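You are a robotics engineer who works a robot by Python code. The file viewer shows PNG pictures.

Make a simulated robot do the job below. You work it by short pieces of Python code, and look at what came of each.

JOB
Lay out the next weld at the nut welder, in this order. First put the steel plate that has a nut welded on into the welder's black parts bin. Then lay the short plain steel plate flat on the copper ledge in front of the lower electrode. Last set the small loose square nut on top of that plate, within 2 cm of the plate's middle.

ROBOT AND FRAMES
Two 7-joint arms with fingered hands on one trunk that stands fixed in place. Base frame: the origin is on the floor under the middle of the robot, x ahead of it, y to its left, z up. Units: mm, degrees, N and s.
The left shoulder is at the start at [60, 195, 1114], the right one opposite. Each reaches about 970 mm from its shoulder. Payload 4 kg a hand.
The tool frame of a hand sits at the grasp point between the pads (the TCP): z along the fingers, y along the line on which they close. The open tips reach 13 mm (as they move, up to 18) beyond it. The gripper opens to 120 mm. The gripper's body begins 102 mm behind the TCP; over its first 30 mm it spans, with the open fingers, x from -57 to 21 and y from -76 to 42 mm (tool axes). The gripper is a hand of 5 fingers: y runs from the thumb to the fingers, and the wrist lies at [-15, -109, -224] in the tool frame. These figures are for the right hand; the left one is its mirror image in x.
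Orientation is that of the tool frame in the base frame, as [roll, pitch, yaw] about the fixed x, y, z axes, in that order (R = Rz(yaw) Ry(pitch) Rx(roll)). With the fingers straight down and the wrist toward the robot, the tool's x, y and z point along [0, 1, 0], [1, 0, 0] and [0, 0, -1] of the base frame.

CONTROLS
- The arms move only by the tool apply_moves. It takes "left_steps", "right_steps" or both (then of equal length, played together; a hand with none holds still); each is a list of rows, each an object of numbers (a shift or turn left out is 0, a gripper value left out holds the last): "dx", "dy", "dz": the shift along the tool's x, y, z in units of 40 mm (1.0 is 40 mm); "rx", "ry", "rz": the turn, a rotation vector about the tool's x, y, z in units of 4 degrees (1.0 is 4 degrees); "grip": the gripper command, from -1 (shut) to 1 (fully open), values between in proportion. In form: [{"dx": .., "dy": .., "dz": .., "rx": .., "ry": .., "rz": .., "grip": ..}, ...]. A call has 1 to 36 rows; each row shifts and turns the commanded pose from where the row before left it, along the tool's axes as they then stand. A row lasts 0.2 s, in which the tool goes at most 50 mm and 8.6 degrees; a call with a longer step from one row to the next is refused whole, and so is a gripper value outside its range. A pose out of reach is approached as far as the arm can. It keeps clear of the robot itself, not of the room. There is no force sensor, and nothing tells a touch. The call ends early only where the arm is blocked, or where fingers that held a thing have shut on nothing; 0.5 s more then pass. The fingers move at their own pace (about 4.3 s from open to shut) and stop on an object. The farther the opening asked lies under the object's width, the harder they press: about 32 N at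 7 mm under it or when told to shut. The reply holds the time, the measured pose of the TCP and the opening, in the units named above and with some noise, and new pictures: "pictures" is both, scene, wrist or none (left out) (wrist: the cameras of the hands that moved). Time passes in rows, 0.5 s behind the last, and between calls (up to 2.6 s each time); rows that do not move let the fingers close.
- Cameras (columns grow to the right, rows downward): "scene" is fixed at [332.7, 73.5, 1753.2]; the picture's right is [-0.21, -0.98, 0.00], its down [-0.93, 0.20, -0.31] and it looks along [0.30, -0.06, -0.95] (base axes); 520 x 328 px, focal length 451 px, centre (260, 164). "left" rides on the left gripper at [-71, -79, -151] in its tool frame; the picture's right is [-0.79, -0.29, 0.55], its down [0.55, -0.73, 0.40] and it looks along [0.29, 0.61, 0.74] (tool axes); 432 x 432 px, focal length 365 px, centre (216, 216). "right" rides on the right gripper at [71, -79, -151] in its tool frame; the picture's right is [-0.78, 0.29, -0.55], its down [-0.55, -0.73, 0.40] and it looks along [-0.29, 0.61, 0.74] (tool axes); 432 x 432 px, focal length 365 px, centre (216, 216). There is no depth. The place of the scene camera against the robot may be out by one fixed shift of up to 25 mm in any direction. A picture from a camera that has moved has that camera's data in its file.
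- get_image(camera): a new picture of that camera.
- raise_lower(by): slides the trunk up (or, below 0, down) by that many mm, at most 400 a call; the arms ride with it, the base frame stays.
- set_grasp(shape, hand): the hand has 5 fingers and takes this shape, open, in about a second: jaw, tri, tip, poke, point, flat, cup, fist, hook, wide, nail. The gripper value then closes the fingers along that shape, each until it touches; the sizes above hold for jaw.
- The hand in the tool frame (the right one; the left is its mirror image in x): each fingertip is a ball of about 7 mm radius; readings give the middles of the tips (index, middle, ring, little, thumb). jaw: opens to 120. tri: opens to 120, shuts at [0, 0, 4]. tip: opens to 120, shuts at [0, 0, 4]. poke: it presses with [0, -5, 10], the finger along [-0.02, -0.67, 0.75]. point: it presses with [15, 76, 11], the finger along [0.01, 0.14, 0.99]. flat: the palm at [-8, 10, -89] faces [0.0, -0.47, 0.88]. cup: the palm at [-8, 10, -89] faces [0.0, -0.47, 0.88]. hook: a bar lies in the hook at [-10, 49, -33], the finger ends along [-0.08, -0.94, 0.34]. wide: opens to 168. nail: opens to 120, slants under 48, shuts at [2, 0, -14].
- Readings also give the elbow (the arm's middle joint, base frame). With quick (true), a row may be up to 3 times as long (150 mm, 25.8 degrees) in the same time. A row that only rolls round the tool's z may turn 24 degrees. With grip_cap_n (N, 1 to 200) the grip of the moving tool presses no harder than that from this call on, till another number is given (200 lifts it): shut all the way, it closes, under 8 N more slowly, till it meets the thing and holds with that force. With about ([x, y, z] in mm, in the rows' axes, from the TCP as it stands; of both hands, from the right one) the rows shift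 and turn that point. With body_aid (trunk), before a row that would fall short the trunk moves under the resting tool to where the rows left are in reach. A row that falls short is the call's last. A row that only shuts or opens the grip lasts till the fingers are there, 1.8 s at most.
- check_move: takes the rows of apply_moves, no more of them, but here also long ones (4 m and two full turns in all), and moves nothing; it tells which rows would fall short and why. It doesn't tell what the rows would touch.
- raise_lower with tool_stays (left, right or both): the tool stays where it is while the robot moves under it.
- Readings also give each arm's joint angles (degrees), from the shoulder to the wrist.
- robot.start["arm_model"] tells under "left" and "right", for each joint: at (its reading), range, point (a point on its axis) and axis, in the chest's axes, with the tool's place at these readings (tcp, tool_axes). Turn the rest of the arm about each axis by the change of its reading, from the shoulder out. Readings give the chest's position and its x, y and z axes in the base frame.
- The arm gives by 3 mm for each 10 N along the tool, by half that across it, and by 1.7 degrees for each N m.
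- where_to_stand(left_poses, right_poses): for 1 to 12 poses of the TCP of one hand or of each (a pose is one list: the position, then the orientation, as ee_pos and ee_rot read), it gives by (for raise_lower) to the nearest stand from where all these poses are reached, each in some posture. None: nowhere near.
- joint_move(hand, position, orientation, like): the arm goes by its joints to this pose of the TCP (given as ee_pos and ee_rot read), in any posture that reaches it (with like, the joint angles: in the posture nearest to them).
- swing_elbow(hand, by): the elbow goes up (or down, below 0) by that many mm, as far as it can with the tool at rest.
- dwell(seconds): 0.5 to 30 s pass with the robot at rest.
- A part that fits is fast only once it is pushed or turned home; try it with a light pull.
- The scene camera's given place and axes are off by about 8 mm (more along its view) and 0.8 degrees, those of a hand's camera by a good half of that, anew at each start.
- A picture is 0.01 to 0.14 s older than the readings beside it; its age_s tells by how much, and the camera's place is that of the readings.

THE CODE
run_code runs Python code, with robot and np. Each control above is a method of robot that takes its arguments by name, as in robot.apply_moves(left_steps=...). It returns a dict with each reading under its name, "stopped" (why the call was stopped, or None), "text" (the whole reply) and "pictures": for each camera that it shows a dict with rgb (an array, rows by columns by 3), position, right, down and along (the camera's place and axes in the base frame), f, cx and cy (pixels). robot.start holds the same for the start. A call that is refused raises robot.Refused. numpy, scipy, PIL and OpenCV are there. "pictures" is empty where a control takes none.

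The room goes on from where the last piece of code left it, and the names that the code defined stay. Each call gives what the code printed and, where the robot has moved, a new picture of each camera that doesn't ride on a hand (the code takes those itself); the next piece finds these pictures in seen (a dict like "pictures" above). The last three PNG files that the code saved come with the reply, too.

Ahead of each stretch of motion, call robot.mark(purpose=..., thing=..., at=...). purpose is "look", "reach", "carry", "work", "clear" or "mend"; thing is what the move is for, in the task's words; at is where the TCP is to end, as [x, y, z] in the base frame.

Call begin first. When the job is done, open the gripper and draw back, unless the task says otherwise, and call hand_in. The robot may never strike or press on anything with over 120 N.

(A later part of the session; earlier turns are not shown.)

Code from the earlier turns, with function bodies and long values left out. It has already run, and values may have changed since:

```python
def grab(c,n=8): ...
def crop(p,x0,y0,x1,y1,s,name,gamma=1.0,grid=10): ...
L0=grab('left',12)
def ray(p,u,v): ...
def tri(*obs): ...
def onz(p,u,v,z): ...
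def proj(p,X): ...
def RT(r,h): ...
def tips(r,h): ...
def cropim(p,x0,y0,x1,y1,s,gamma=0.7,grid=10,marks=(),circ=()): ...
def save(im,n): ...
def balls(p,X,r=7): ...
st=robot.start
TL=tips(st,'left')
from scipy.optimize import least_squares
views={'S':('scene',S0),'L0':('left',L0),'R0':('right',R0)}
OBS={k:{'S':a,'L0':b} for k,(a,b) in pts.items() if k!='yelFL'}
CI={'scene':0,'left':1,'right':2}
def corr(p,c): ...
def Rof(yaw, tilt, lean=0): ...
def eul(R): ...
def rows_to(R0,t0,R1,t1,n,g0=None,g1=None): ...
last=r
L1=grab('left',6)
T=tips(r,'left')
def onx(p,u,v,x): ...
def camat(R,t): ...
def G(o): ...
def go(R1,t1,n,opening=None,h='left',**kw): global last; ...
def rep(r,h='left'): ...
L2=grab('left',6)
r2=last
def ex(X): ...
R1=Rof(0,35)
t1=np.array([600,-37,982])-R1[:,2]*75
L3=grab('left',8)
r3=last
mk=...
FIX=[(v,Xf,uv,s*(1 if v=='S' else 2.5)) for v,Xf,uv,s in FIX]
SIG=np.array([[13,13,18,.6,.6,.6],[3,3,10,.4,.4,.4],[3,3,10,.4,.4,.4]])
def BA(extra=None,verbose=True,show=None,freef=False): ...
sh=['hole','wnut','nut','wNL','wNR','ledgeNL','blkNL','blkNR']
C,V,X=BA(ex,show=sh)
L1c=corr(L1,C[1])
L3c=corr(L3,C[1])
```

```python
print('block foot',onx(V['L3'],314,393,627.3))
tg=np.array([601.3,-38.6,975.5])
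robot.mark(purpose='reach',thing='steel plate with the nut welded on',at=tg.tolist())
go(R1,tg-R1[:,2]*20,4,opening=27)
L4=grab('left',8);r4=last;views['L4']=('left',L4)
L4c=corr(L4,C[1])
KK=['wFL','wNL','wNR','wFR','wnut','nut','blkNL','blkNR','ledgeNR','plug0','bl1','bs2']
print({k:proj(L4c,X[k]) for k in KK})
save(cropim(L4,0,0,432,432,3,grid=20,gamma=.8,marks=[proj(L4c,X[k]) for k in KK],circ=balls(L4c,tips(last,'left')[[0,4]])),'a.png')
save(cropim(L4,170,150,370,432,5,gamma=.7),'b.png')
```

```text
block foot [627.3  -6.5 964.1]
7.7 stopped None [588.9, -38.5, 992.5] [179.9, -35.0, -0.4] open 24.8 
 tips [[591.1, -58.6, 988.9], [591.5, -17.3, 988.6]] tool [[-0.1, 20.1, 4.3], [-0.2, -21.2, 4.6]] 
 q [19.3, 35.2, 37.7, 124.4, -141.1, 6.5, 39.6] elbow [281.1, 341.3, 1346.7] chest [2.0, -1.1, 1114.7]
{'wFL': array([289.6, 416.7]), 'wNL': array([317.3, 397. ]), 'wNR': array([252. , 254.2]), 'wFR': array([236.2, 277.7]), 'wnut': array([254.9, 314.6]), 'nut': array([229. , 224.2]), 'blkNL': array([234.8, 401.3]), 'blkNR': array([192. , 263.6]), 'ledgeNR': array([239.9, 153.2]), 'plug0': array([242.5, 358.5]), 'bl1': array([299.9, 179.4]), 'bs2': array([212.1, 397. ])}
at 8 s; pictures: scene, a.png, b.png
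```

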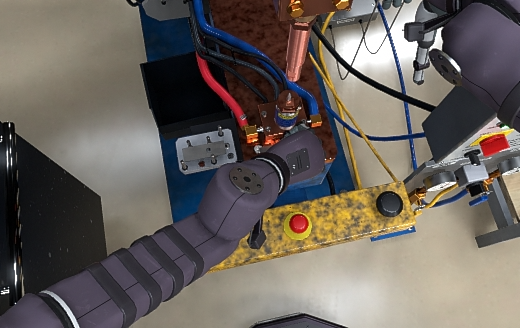

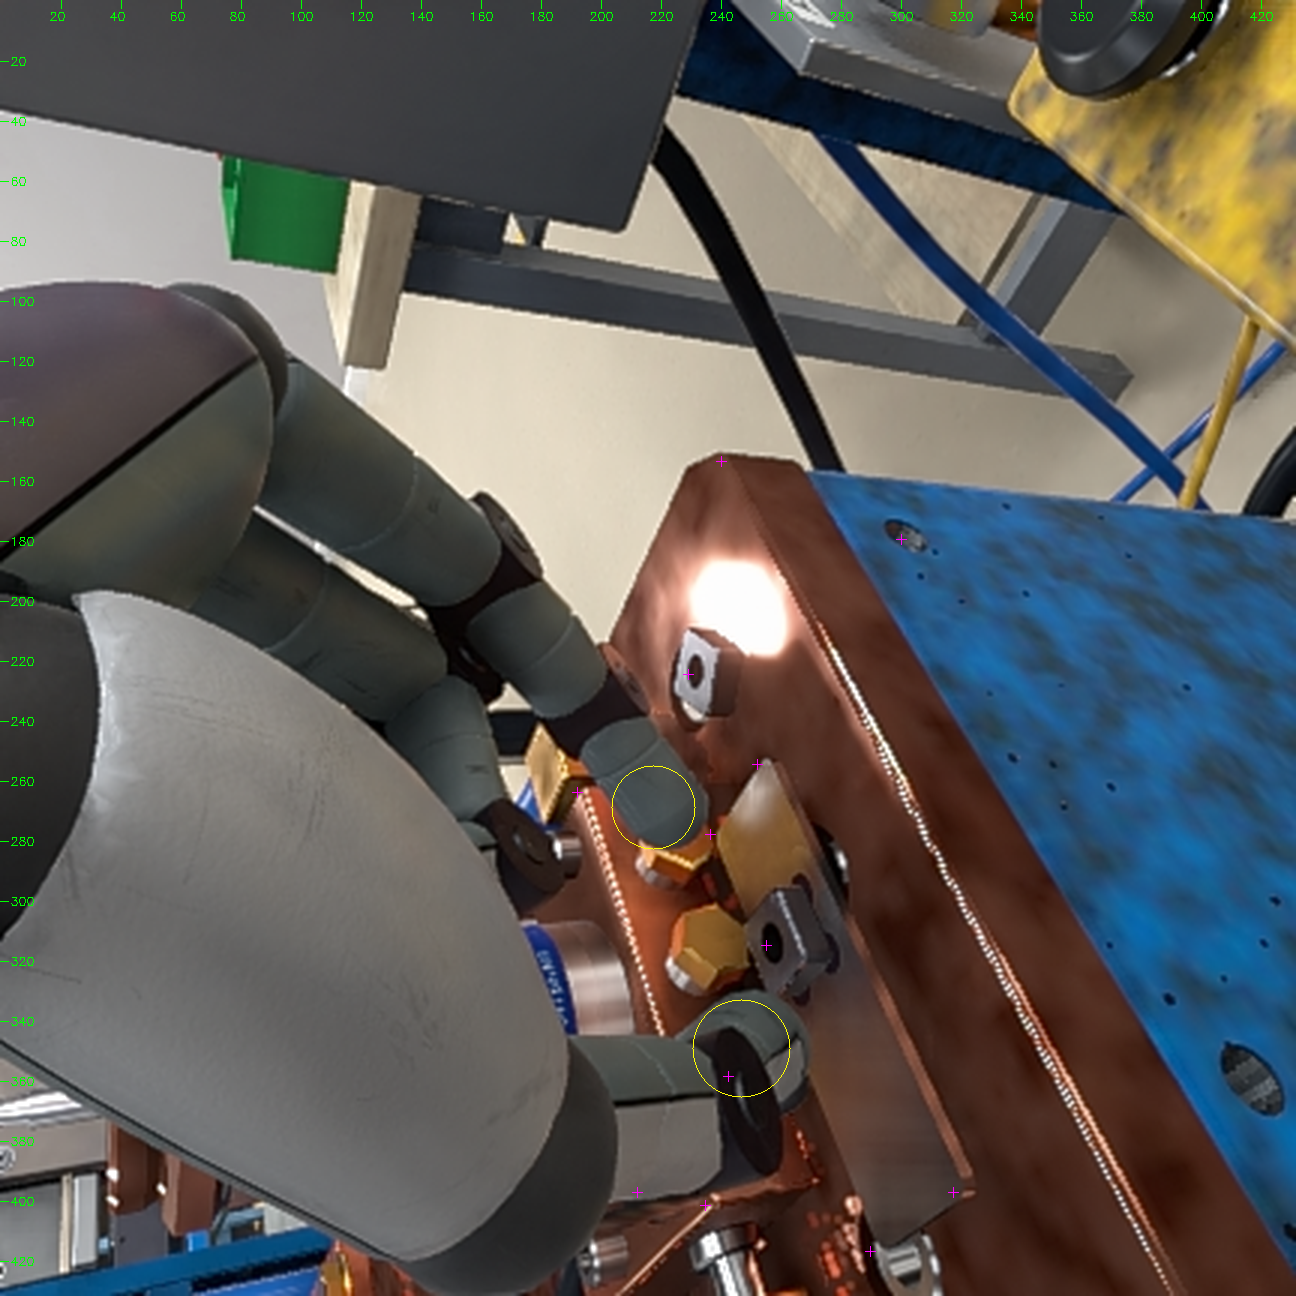

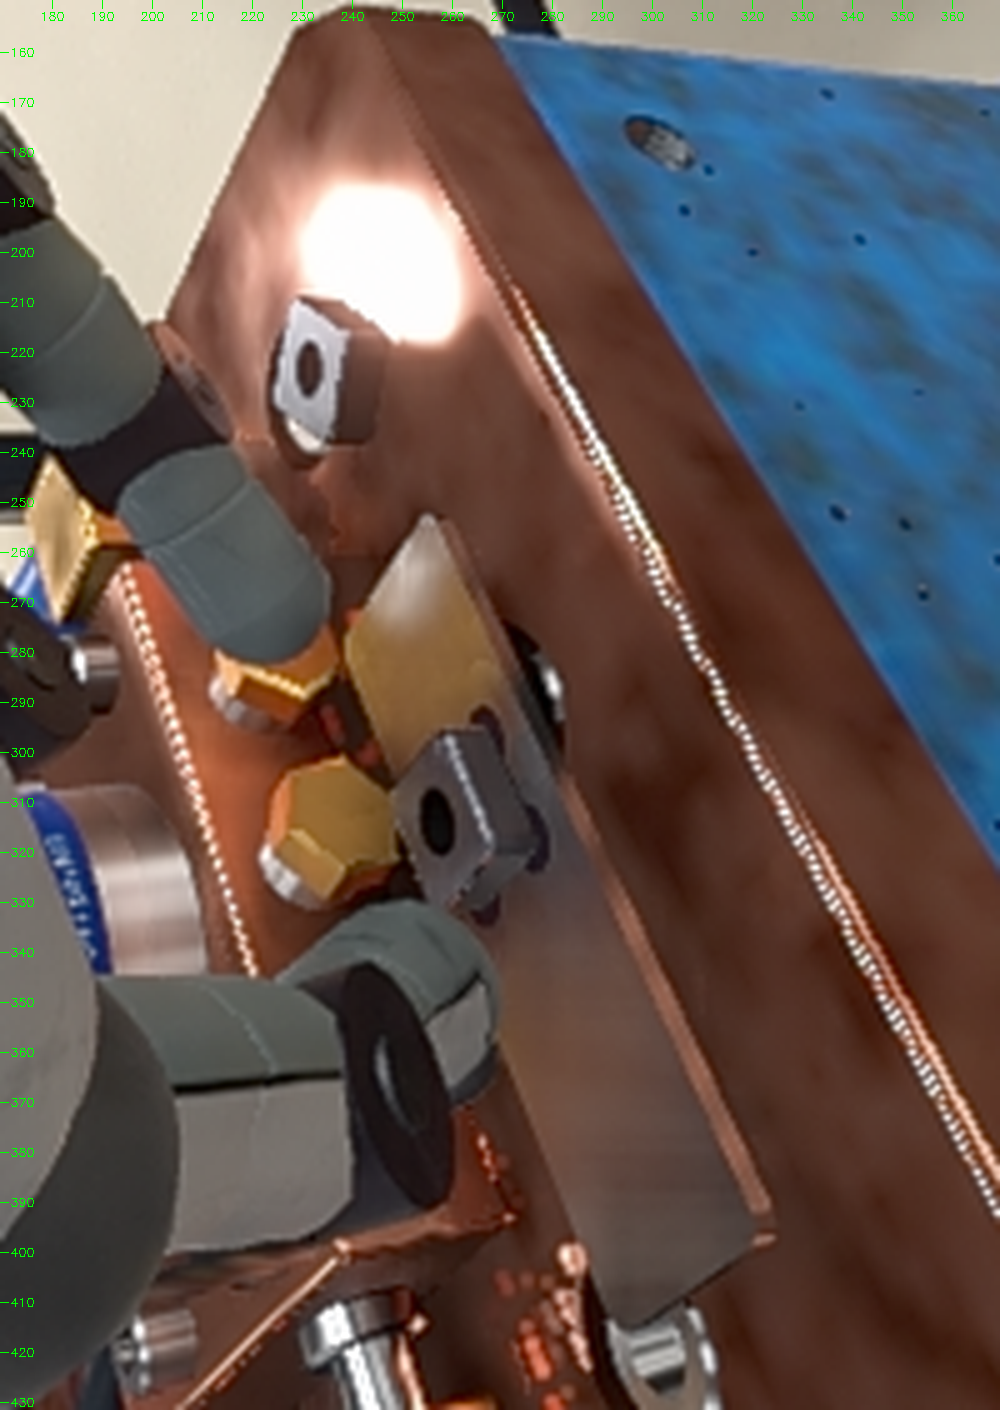

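```python
for k,uv in {'wFL':(293,415.5),'wNL':(320,396.5),'wNR':(254.7,252.5),'wFR':(238,276.5),'wnut':(256.8,313.8),'nut':(231.3,223.3),'blkNL':(237.7,399.7),'blkNR':(194,262.5),'bs1':(194.8,420.5),'ledgeNR':(242.5,151.5),'bl1':(301.4,178),'plug1':(240.3,313)}.items(): OBS[k]['L4']=uv
OBS['d1']={'L3':(367,278),'L4':(337,252.2)}
OBS['d2']={'L3':(359,200.3),'L4':(335,168.3)}
OBS['d3']={'L3':(381.3,291.7),'L4':(354.2,268.3)}
OBS['d4']={'L3':(338.3,224),'L4':(306.3,191.6)}
OBS['foot']={'L3':(314,393),'L4':(273,393.5),'L2':(331.5,221.5)}
OBS['boxc']={'L3':(236.5,104),'L4':(207.5,77),'S':(435.5,162)}
OBS.pop('boxc')
C,V,X=BA(ex,show=sh+['wFL','wFR','foot','plug1','d1','d2','d3','d4'])
z=X['wnut'][2]
for uv in [(258.5,294.5),(269,323),(257.5,334),(247,308)]: print(onz(V['L4'],*uv,z))
print('nut foot',onx(V['L4'],277,321,onz(V['L4'],269,323,z)[0]))
z=X['nut'][2]
for uv in [(229.5,208.5),(239,216),(234.5,238.5),(224,231)]: print(onz(V['L4'],*uv,z))
for uv in [(376.3,122),(380,133),(367.3,140.5),(363.3,129)]: print(onz(V['L2'],*uv,z))
print('loose foot',onx(V['L4'],248,216,onz(V['L4'],239,216,z)[0]))
```

```text
[[-1.97  0.61 14.87  0.2   0.75 -0.15]
 [-1.55  2.86 15.69  0.22  0.36 -0.16]
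 [ 0.03  2.31  1.97  0.06  0.13 -0.01]] 
 [[2.89 3.25 2.18 0.25 0.23 0.16]
 [1.58 1.21 2.01 0.22 0.2  0.18]
 [2.2  2.4  9.23 0.22 0.26 0.39]] f% [ 0. -0.  0.] [0.01 0.01 0.01] cost 55.23211537296828
hole [ 615.1   96.2 1004.2] sd [1.6 0.9 2.8] {'S': 0.6, 'L0': 0.3, 'L2': 0.8}
wFL [616.6   6.6 963.2] sd [1.8 1.  2.6] {'S': 1.0, 'L2': 0.4, 'L3': 0.3, 'L4': 0.2}
wNL [590.1   7.1 965.2] sd [1.6 1.  2.5] {'S': 0.1, 'L2': 0.2, 'L3': 0.3, 'L4': 0.2}
wNR [590.6 -66.5 965.1] sd [1.6 1.3 2.5] {'S': 0.3, 'L2': 0.7, 'L3': 0.2, 'L4': 0.4}
wFR [614.9 -68.2 964.1] sd [1.7 1.3 2.5] {'S': 0.3, 'L2': 0.5, 'L3': 0.4, 'L4': 0.2}
wnut [604.4 -38.8 968.9] sd [1.6 1.2 2.5] {'S': 0.1, 'L2': 0.2, 'L3': 0.3, 'L4': 0.2}
nut [593.5 -90.2 969.4] sd [1.6 1.4 2.5] {'S': 0.3, 'L2': 0.6, 'L3': 0.2, 'L4': 0.1}
blkNL [627.9  -7.8 981.8] sd [1.5 1.  2.4] {'S': 0.8, 'L2': 0.3, 'L3': 0.2, 'L4': 0.3}
blkNR [628.  -88.8 981.8] sd [1.6 1.3 2.4] {'S': 0.2, 'L2': 0.5, 'L3': 0.2, 'L4': 0.1}
ledgeNL [568.6  29.9 959.5] sd [1.3 0.9 2.4] {'S': 1.1, 'L2': 0.2, 'L3': 0.2}
plug1 [619.3 -47.7 968.9] sd [2.5 1.5 2.8] {'L2': 1.1, 'L3': 1.0, 'L4': 0.4}
d1 [571.2 -50.6 931.7] sd [3.  2.2 4.2] {'L3': 0.1, 'L4': 0.1}
d2 [ 570.8 -120.8  887.3] sd [3.  3.6 5. ] {'L3': 0.1, 'L4': 0.1}
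d3 [571.4 -40.4 926.9] sd [3.3 2.1 4.6] {'L3': 0.0, 'L4': 0.0}
d4 [570.6 -95.1 926.7] sd [2.7 2.8 3.9] {'L3': 0.2, 'L4': 0.1}
foot [613.5  -3.5 971.2] sd [2.2 1.1 2.7] {'L3': 3.9, 'L4': 0.4, 'L2': 2.9}
[596.8 -45.2 968.9]
[598.  -30.1 968.9]
[610.7 -31.  968.9]
[611.  -45.9 968.9]
nut foot [598.  -30.6 964. ]
[589.4 -98.  969.4]
[584.3 -87.2 969.4]
[596.4 -81.3 969.4]
[603.2 -92.8 969.4]
[591.2 -99.2 969.4]
[584.7 -87.  969.4]
[596.1 -81.3 969.4]
[603.5 -94.2 969.4]
loose foot [584.3 -87.4 963.6]
at 8 s; pictures: none, as the robot has not moved
```

```python
OBS['foot'].pop('L2')
tg=np.array([601.5,-38.6,974.3])
go(R1,tg,3)
L5=grab('left',6);r5=last
L5c=corr(L5,C[1])
print({k:proj(L5c,X[k]) for k in KK})
save(cropim(L5,150,130,350,432,4,gamma=.7,marks=[proj(L5c,X[k]) for k in KK+['d1','d2','d3','d4']]),'b.png')
```

```text
8.6 stopped None [600.0, -39.5, 979.3] [179.8, -35.3, 0.1] open 25.7 
 tips [[602.4, -59.7, 977.0], [604.0, -17.7, 976.4]] tool [[0.6, 20.2, 3.3], [1.6, -21.8, 4.6]] 
 q [19.5, 38.6, 37.5, 122.5, -141.9, 7.9, 38.6] elbow [295.5, 337.0, 1334.3] chest [1.4, 0.3, 1113.8]
{'wFL': array([279., 416.]), 'wNL': array([307.2, 395.4]), 'wNR': array([240. , 240.6]), 'wFR': array([223.7, 266.9]), 'wnut': array([241.7, 305.9]), 'nut': array([216.1, 209.6]), 'blkNL': array([219.7, 399. ]), 'blkNR': array([177.6, 252.4]), 'ledgeNR': array([228.6, 133.6]), 'plug0': array([229.5, 353.2]), 'bl1': array([292.4, 162.2]), 'bs2': array([195.7, 394.7])}
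at 9 s; pictures: scene, b.png
```

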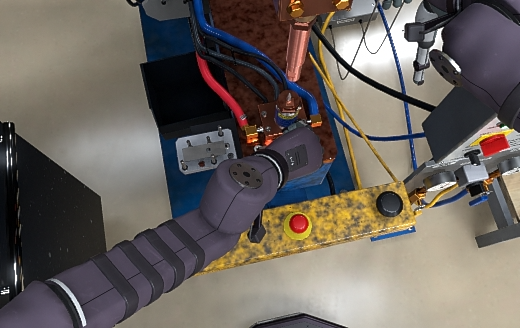

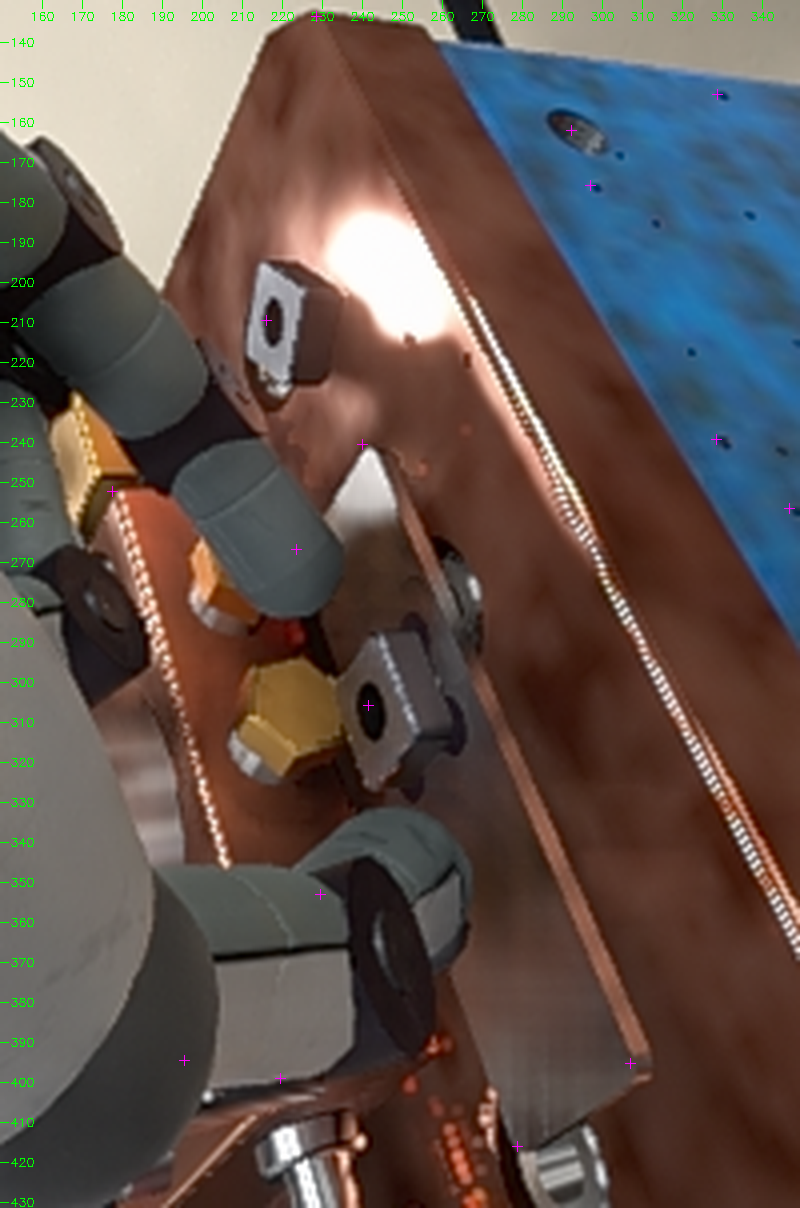

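```python
R_,t_=RT(r4,'left')
B0=np.array([L4['right'],L4['down'],L4['along']]).T
MB=np.mean([RT(r,'left')[0].T@np.array([p['right'],p['down'],p['along']]).T for r,p in [(st,L0),(r2,L2),(r3,L3),(r4,L4)]],0)
Mp=np.mean([RT(r,'left')[0].T@(p['position']-RT(r,'left')[1]) for r,p in [(st,L0),(r2,L2),(r3,L3),(r4,L4)]],0)
print([RT(r,'left')[0].T@(p['position']-RT(r,'left')[1]) for r,p in [(st,L0),(r2,L2),(r3,L3),(r4,L4),(r5,L5)]])
def posefrom(p):
    R=np.array([p['right'],p['down'],p['along']]).T@np.linalg.inv(MB);return R,p['position']-R@Mp
L6=grab('left',8)
for p in (L4,L5,L6):
    R,t=posefrom(p);print(t,eul(R))
print(r5['text'])
save(np.hstack([cropim(p,100,140,300,432,3,gamma=.55,grid=20) for p in (L4,L6)]),'a.png')
an=dict(L6);an['rgb']=np.stack([L4['rgb'].mean(2),L6['rgb'].mean(2),L6['rgb'].mean(2)],2)
save(cropim(an,0,80,300,432,3,gamma=.55,grid=20),'b.png')
S6=grab('scene',6)
save(cropim(S6,235,70,345,200,8),'c.png')
```

```text
[array([ -70.5,  -77.7, -149.8]), array([ -69.6,  -77.9, -149.7]), array([ -70.4,  -79.4, -149.5]), array([ -71. ,  -78.4, -149.9]), array([ -70.3,  -78.4, -149.6])]
[588.3 -38.2 992.1] [179.9 -35.   -0.3]
[599.9 -39.  978.5] [-179.9  -35.1   -0. ]
[599.9 -39.  978.5] [-179.9  -35.1   -0. ]
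time_s: 8.6
left_ee_pos: [600.0, -39.5, 979.3]
left_ee_rot: [179.8, -35.3, 0.1]
left_opening: 25.7
left_shape: tip
left_fingertips: [[0.6, 20.2, 3.3], [7.8, -7.2, -56.1], [24.5, -10.0, -66.2], [36.4, -10.4, -72.9], [1.6, -21.8, 4.6]]
left_joint angles: [19.5, 38.6, 37.5, 122.5, -141.9, 7.9, 38.6]
left_elbow: [295.5, 337.0, 1334.3]
right_ee_pos: [666.9, -224.4, 1162.3]
right_ee_rot: [-179.9, 0.0, 90.0]
right_opening: 119.8
right_shape: jaw
right_fingertips: [[5.7, 67.4, 5.3], [-10.6, 67.5, 4.6], [-28.1, 67.9, 0.6], [-43.3, 68.9, -16.9], [-0.1, -66.3, 1.2]]
right_joint angles: [-3.6, 16.8, 9.8, 94.7, -41.9, 41.1, 30.9]
right_elbow: [195.6, -292.0, 1427.9]
left joints allow a turn about the tool's z of: [180.0, -40.0]
trunk travel left (down, up): [-536.0, 54.0]
chest position: [1.4, 0.3, 1113.8]
chest axes: [[1.0, 0.0, -0.0014], [0.0, 1.0, 0.0001], [0.0014, -0.0001, 1.0]]
at 9 s; pictures: a.png, b.png, c.png
```

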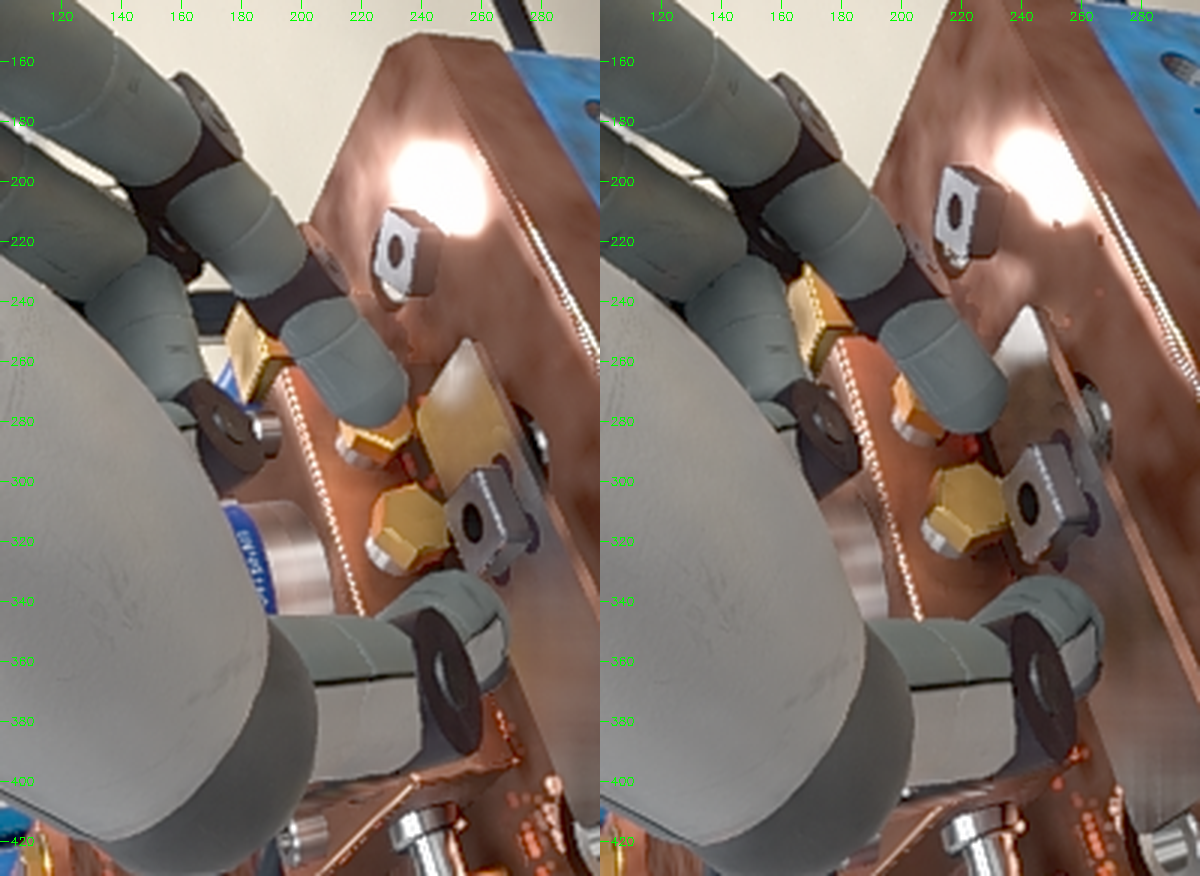

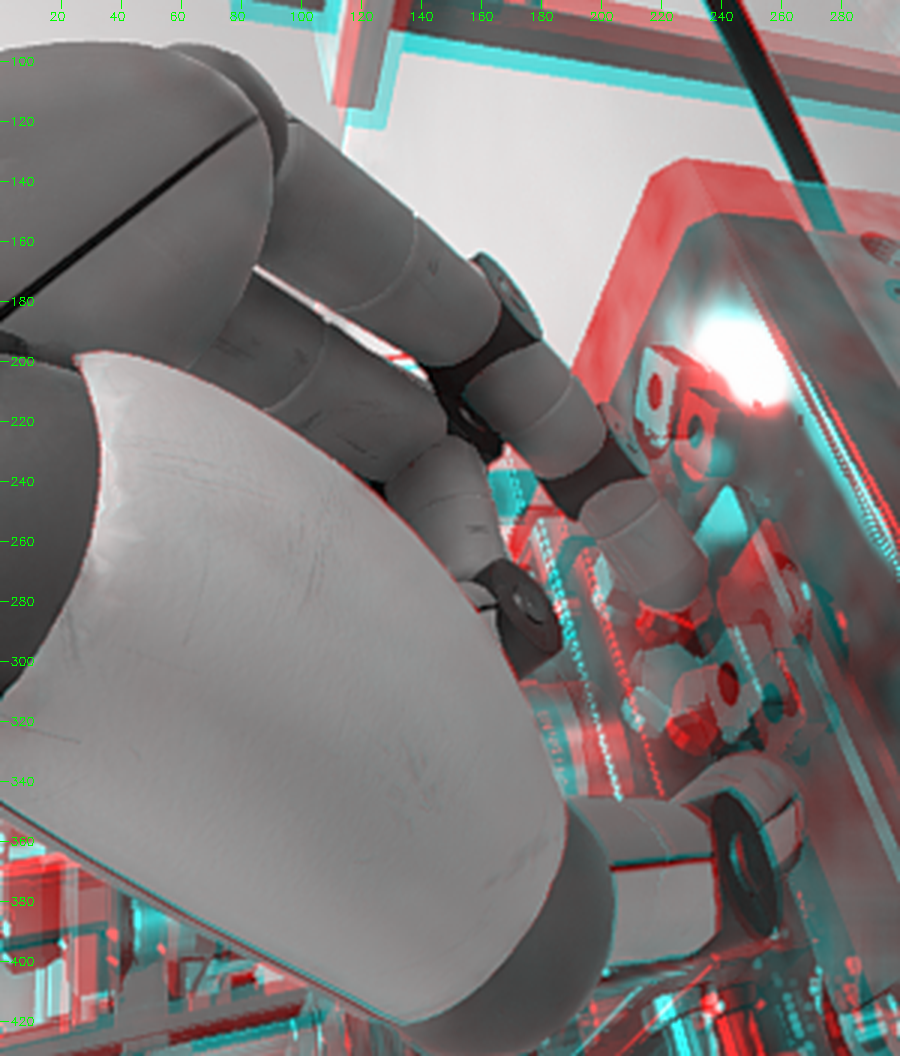

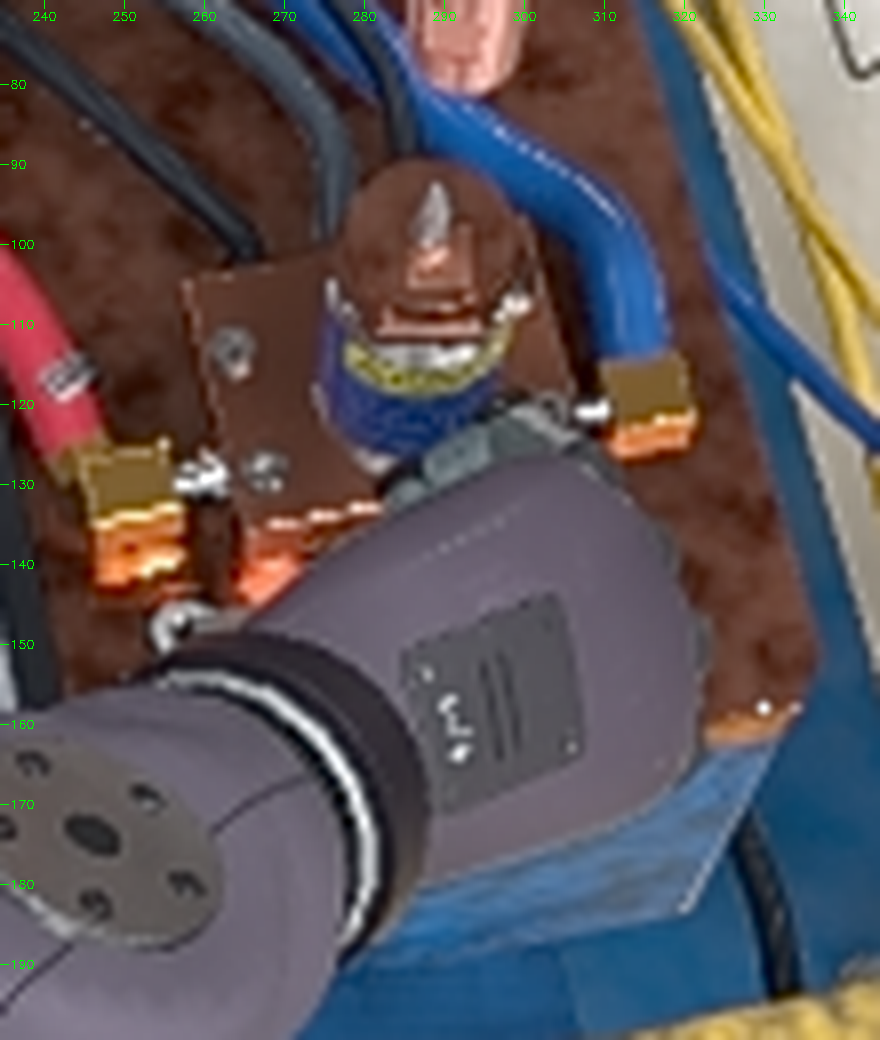

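```python
def rel(ds,opening=None,R=None,h='left',**kw):
    global last
    R=RT(last,h)[0] if R is None else R
    rows=[]
    for i,d in enumerate(ds):
        v=R.T@np.array(d,float)/40;row=dict(dx=float(v[0]),dy=float(v[1]),dz=float(v[2]))
        o=opening[i] if isinstance(opening,list) else opening
        if o is not None: row['grip']=G(o)
        rows.append(row)
    last=robot.apply_moves(**{h+'_steps':rows},**kw);rep(last,h);return last
rel([[-1.3,1,3.6],[0,0,0]],opening=[None,0],grip_cap_n=10)
L7=grab('left',6);r7=last;print(posefrom(L7)[1])
save(cropim(L7,150,160,350,432,4,gamma=.7),'b.png')
```

```text
10.3 stopped None [599.4, -38.0, 980.1] [179.8, -35.3, 0.2] open 5.5 
 tips [[602.5, -45.9, 976.6], [602.3, -30.6, 979.7]] tool [[0.5, 7.9, 4.7], [2.1, -7.4, 2.0]] 
 q [19.6, 38.2, 37.6, 122.6, -141.7, 7.8, 38.5] elbow [295.7, 339.6, 1335.7] chest [1.4, -0.1, 1114.2]
[601.2 -37.7 979.7]
at 10 s; pictures: scene, b.png
```

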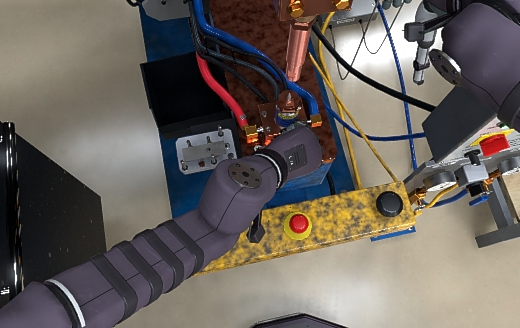

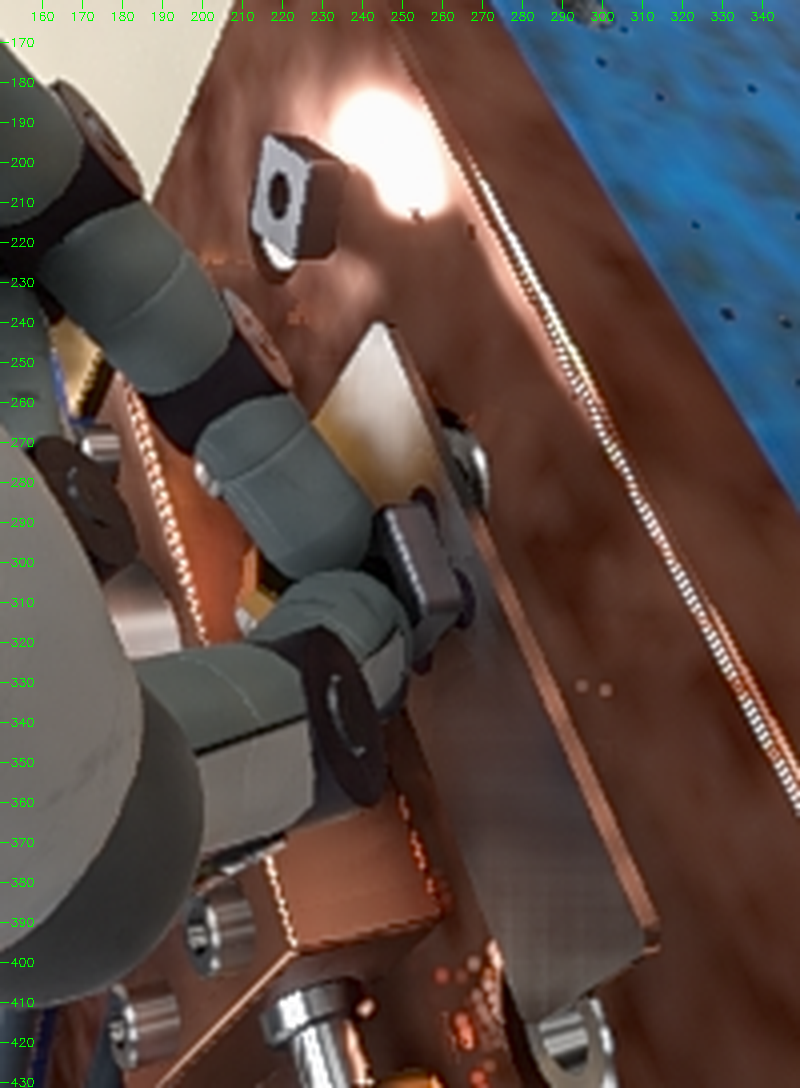

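```python
for r in (r2,r3,r4,r5,r7): print(r['left_fingertips'])
for z in (1030,1050): print([onz(V['S'],*uv,z) for uv in [(283,127),(290,122),(298,118.5)]])
robot.mark(purpose='mend',thing='steel plate with the nut welded on',at=[592,-38,997])
rel([[-3,0,9],[-4,0,10]],opening=30)
last=robot.set_grasp(shape='nail',hand='left');rep(last)
robot.mark(purpose='reach',thing='steel plate with the nut welded on',at=[612,-38,963])
rel([[1,0,-1.5]]*5,opening=26)
print(last['left_fingertips'])
L8=grab('left',6);r8=last;print(posefrom(L8)[1])
L8c=corr(L8,C[1])
save(cropim(L8,60,120,350,432,4,gamma=.6,circ=balls(L8c,tips(last,'left')[[0,4]])),'b.png')
```

```text
[[-0.4, 21.7, 3.9], [7.8, -7.2, -56.1], [24.5, -10.0, -66.2], [37.3, -11.3, -72.6], [0.2, -22.1, 3.8]]
[[-0.2, 22.4, 5.1], [7.8, -7.2, -56.1], [24.5, -10.0, -66.2], [37.3, -11.3, -72.6], [0.3, -23.1, 2.7]]
[[-0.1, 20.1, 4.3], [7.8, -7.2, -56.1], [24.5, -10.0, -66.2], [36.4, -10.4, -72.9], [-0.2, -21.2, 4.6]]
[[0.6, 20.2, 3.3], [7.8, -7.2, -56.1], [24.5, -10.0, -66.2], [36.4, -10.4, -72.9], [1.6, -21.8, 4.6]]
[[0.5, 7.9, 4.7], [7.6, -7.2, -60.4], [24.3, -9.0, -70.6], [37.5, -10.4, -77.8], [2.1, -7.4, 2.0]]
[array([ 619. ,  -35.9, 1030. ]), array([ 625.6,  -49.7, 1030. ]), array([ 629.1,  -64.7, 1030. ])]
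[array([ 611.1,  -32.8, 1050. ]), array([ 617.4,  -46.2, 1050. ]), array([ 620.8,  -60.7, 1050. ])]
11.3 stopped None [592.6, -38.6, 997.1] [179.9, -34.9, 0.2] open 26.9 
 tips [[595.0, -60.7, 993.2], [594.0, -16.4, 994.2]] tool [[-0.3, 22.1, 4.6], [-0.4, -22.2, 3.2]] 
 q [18.2, 34.4, 36.9, 123.9, -139.0, 6.0, 38.7] elbow [278.7, 332.4, 1356.3] chest [1.6, -0.0, 1114.1]
12.2 stopped None [592.6, -38.7, 997.5] [179.9, -34.9, 0.2] open 111.8 
 tips [[594.5, -104.8, 994.8], [592.8, 27.3, 995.6]] tool [[-0.2, 66.1, 3.3], [-0.7, -66.0, 1.7]] 
 q [18.2, 34.4, 36.9, 123.9, -139.0, 6.0, 38.7] elbow [278.7, 332.4, 1356.3] chest [1.6, -0.0, 1114.1]
13.9 stopped None [597.8, -37.2, 990.4] [179.9, -34.9, 0.2] open 33.8 
 tips [[589.1, -58.0, 1000.4], [589.8, -12.5, 1002.4]] tool [[-1.5, 20.8, -13.2], [0.4, -24.7, -14.4]] 
 q [18.7, 36.0, 37.1, 123.2, -139.6, 6.6, 38.2] elbow [288.2, 335.6, 1345.2] chest [1.6, -0.0, 1114.1]
[[-1.5, 20.8, -13.2], [9.1, -6.7, -56.7], [23.7, -10.1, -66.1], [37.4, -10.1, -73.3], [0.4, -24.7, -14.4]]
[596.6 -37.8 988.6]
at 14 s; pictures: scene, b.png
```

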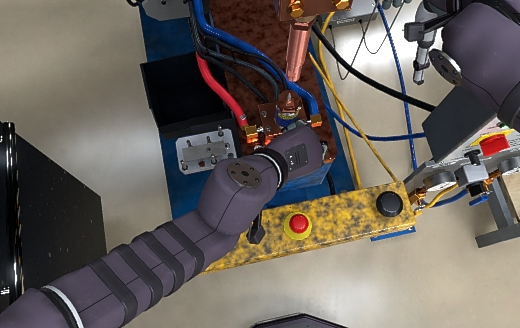

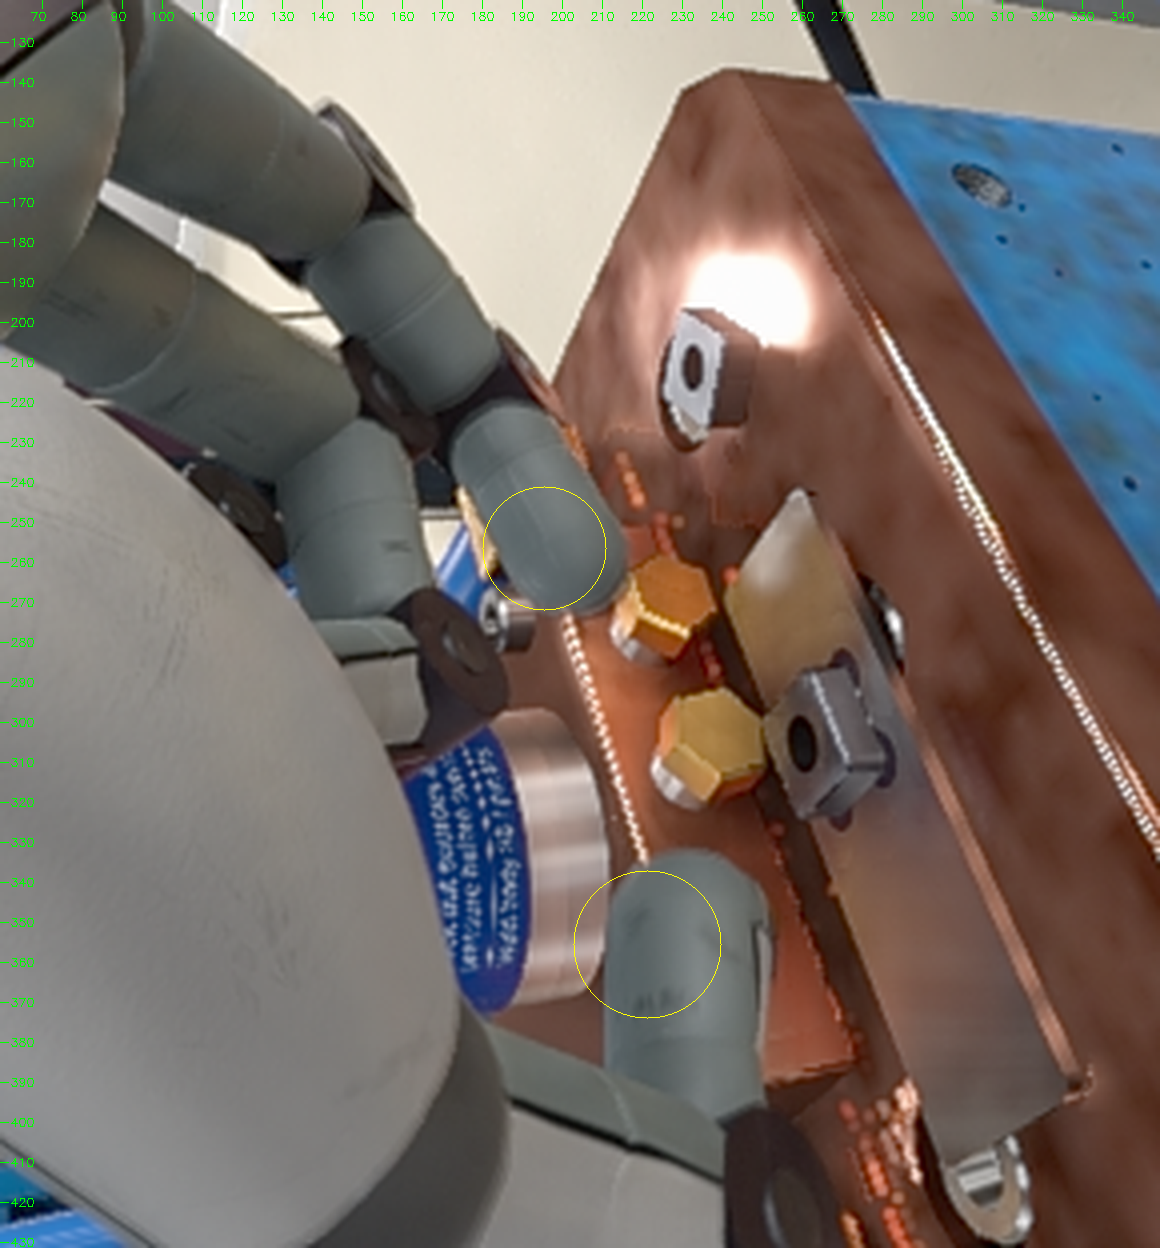

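```python
L9=grab('left',8);print(posefrom(L9)[1],L9['age_s'])
L9c=corr(L9,C[1])
save(cropim(L9,60,120,350,432,4,gamma=.6,circ=balls(L9c,tips(last,'left')[[0,4]]),marks=[proj(L9c,X[k]) for k in KK]),'b.png')
S9=grab('scene',6)
save(cropim(S9,215,70,345,200,8),'c.png')
print(robot.check_move(left_steps=[dict(dx=0)])['text'])
```

```text
[596.6 -37.8 988.6] 0.041
every row is in reach
left fingertips at the last pose, as now bent (base frame): [[590.0, -57.0, 1001.0], [572.0, -31.0, 1042.0], [580.0, -28.0, 1059.0], [587.0, -27.0, 1072.0], [590.0, -14.0, 1002.0]]
at 14 s; pictures: scene, b.png, c.png
```

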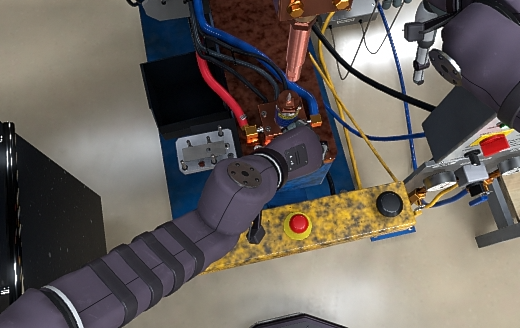

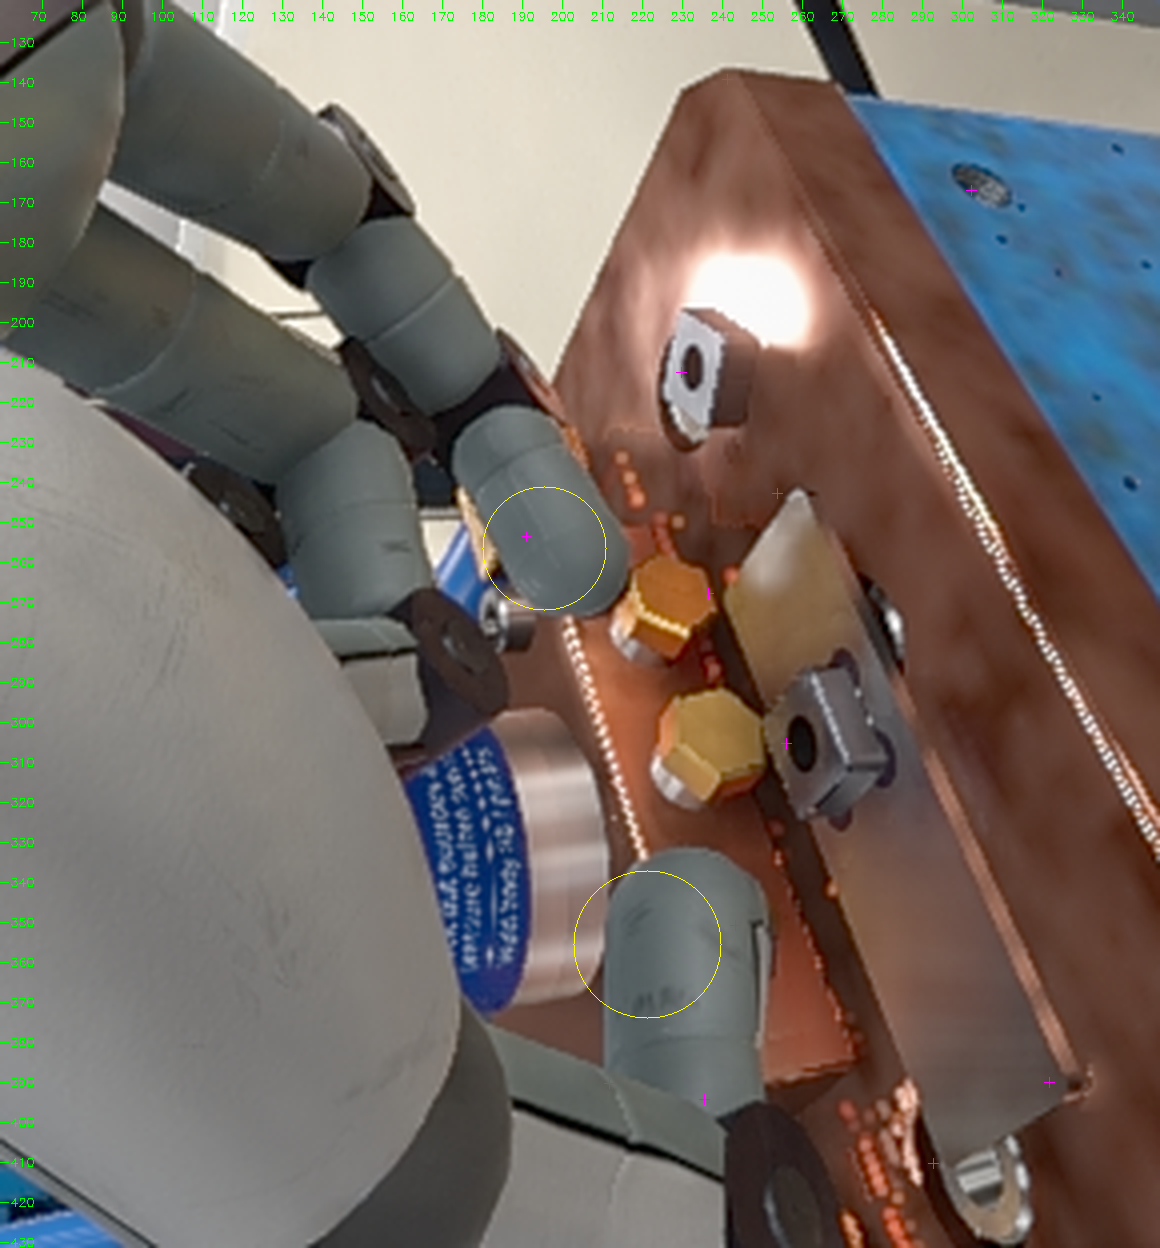

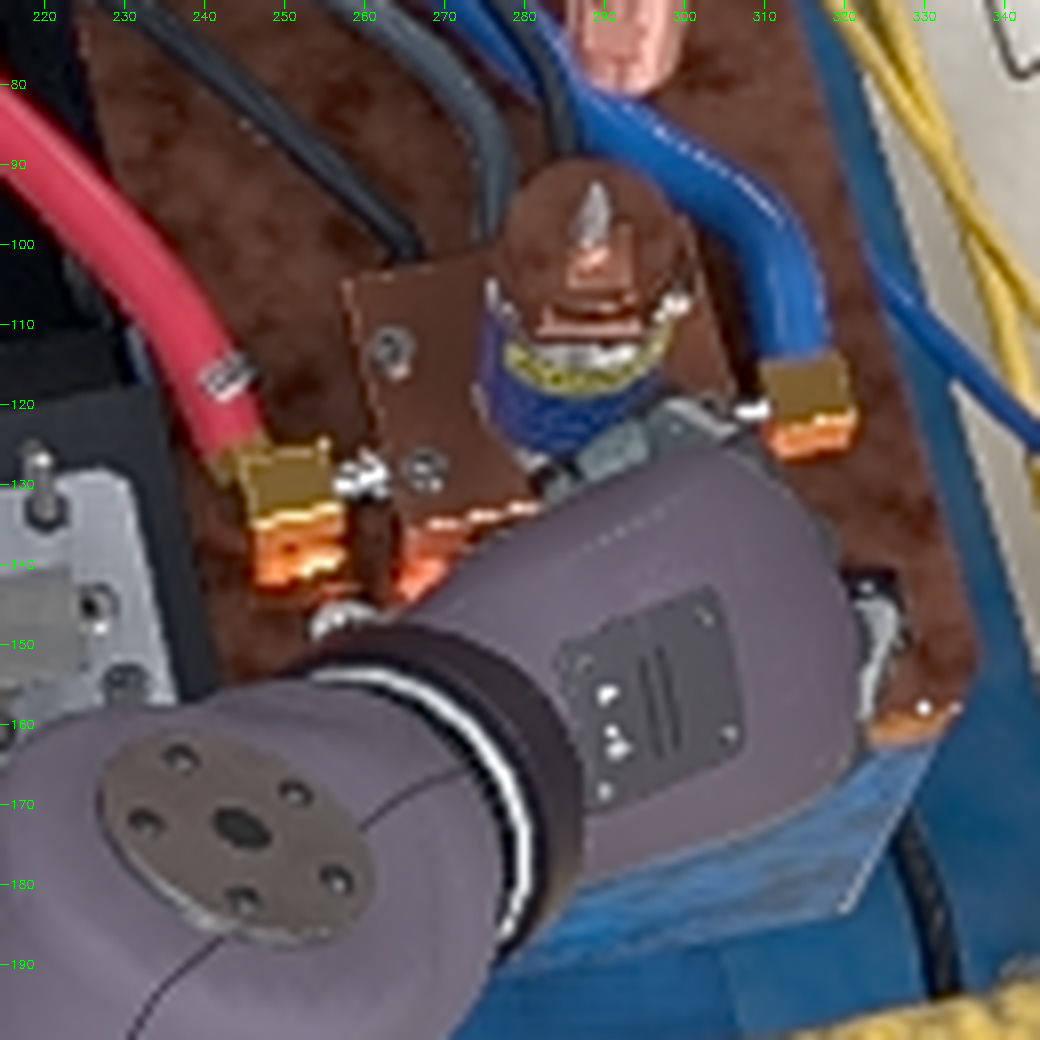

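```python
L6c=corr(L6,C[1])
R6,t6=posefrom(L6)
for uv,rr in [((250,351),8.2),((220.5,270),7.2)]:
    q=onz(L6c,*uv,964.5+rr);print(q,R6.T@(q-t6),(q-L6c['position'])@L6c['along'])
print(onz(L6c,242.5,307,969))
R2=Rof(0,42)
go(R2,np.array([612.5,-38.8,971.5]),4)
def look(name='b.png',box=(100,140,340,432),s=4,marks=True):
    p=grab('left',6);pc=corr(p,C[1]);print('cam tcp',posefrom(p)[1])
    save(cropim(p,*box,s,gamma=.6,marks=[proj(pc,X[k]) for k in KK+['d1','d2','d3','d4']] if marks else []),name)
    return p
L10=look();r10=last;print(last['left_fingertips'])
save(cropim(grab('scene',6),235,70,345,180,7),'c.png')
```

```text
[604.9 -17.8 972.7] [  0.7 -21.2   7.7] 155.48176574167735
[606.6 -60.8 971.7] [ 1.6 21.8  9.4] 183.37918825892794
[603.9 -37.9 969. ]
15.5 stopped None [614.1, -40.1, 970.6] [-179.8, -42.1, 0.0] open 26.4 
 tips [[605.6, -60.9, 979.9], [603.8, -18.5, 980.3]] tool [[-0.1, 20.8, -12.7], [-1.1, -21.6, -14.0]] 
 q [27.6, 46.7, 46.2, 123.7, -149.6, 18.5, 34.5] elbow [318.2, 366.4, 1288.5] chest [1.7, 0.1, 1114.3]
cam tcp [612.6 -38.2 970.1]
[[-0.1, 20.8, -12.7], [8.9, -8.2, -57.0], [23.8, -9.8, -65.6], [37.4, -10.1, -73.3], [-1.1, -21.6, -14.0]]
at 16 s; pictures: scene, b.png, c.png
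```

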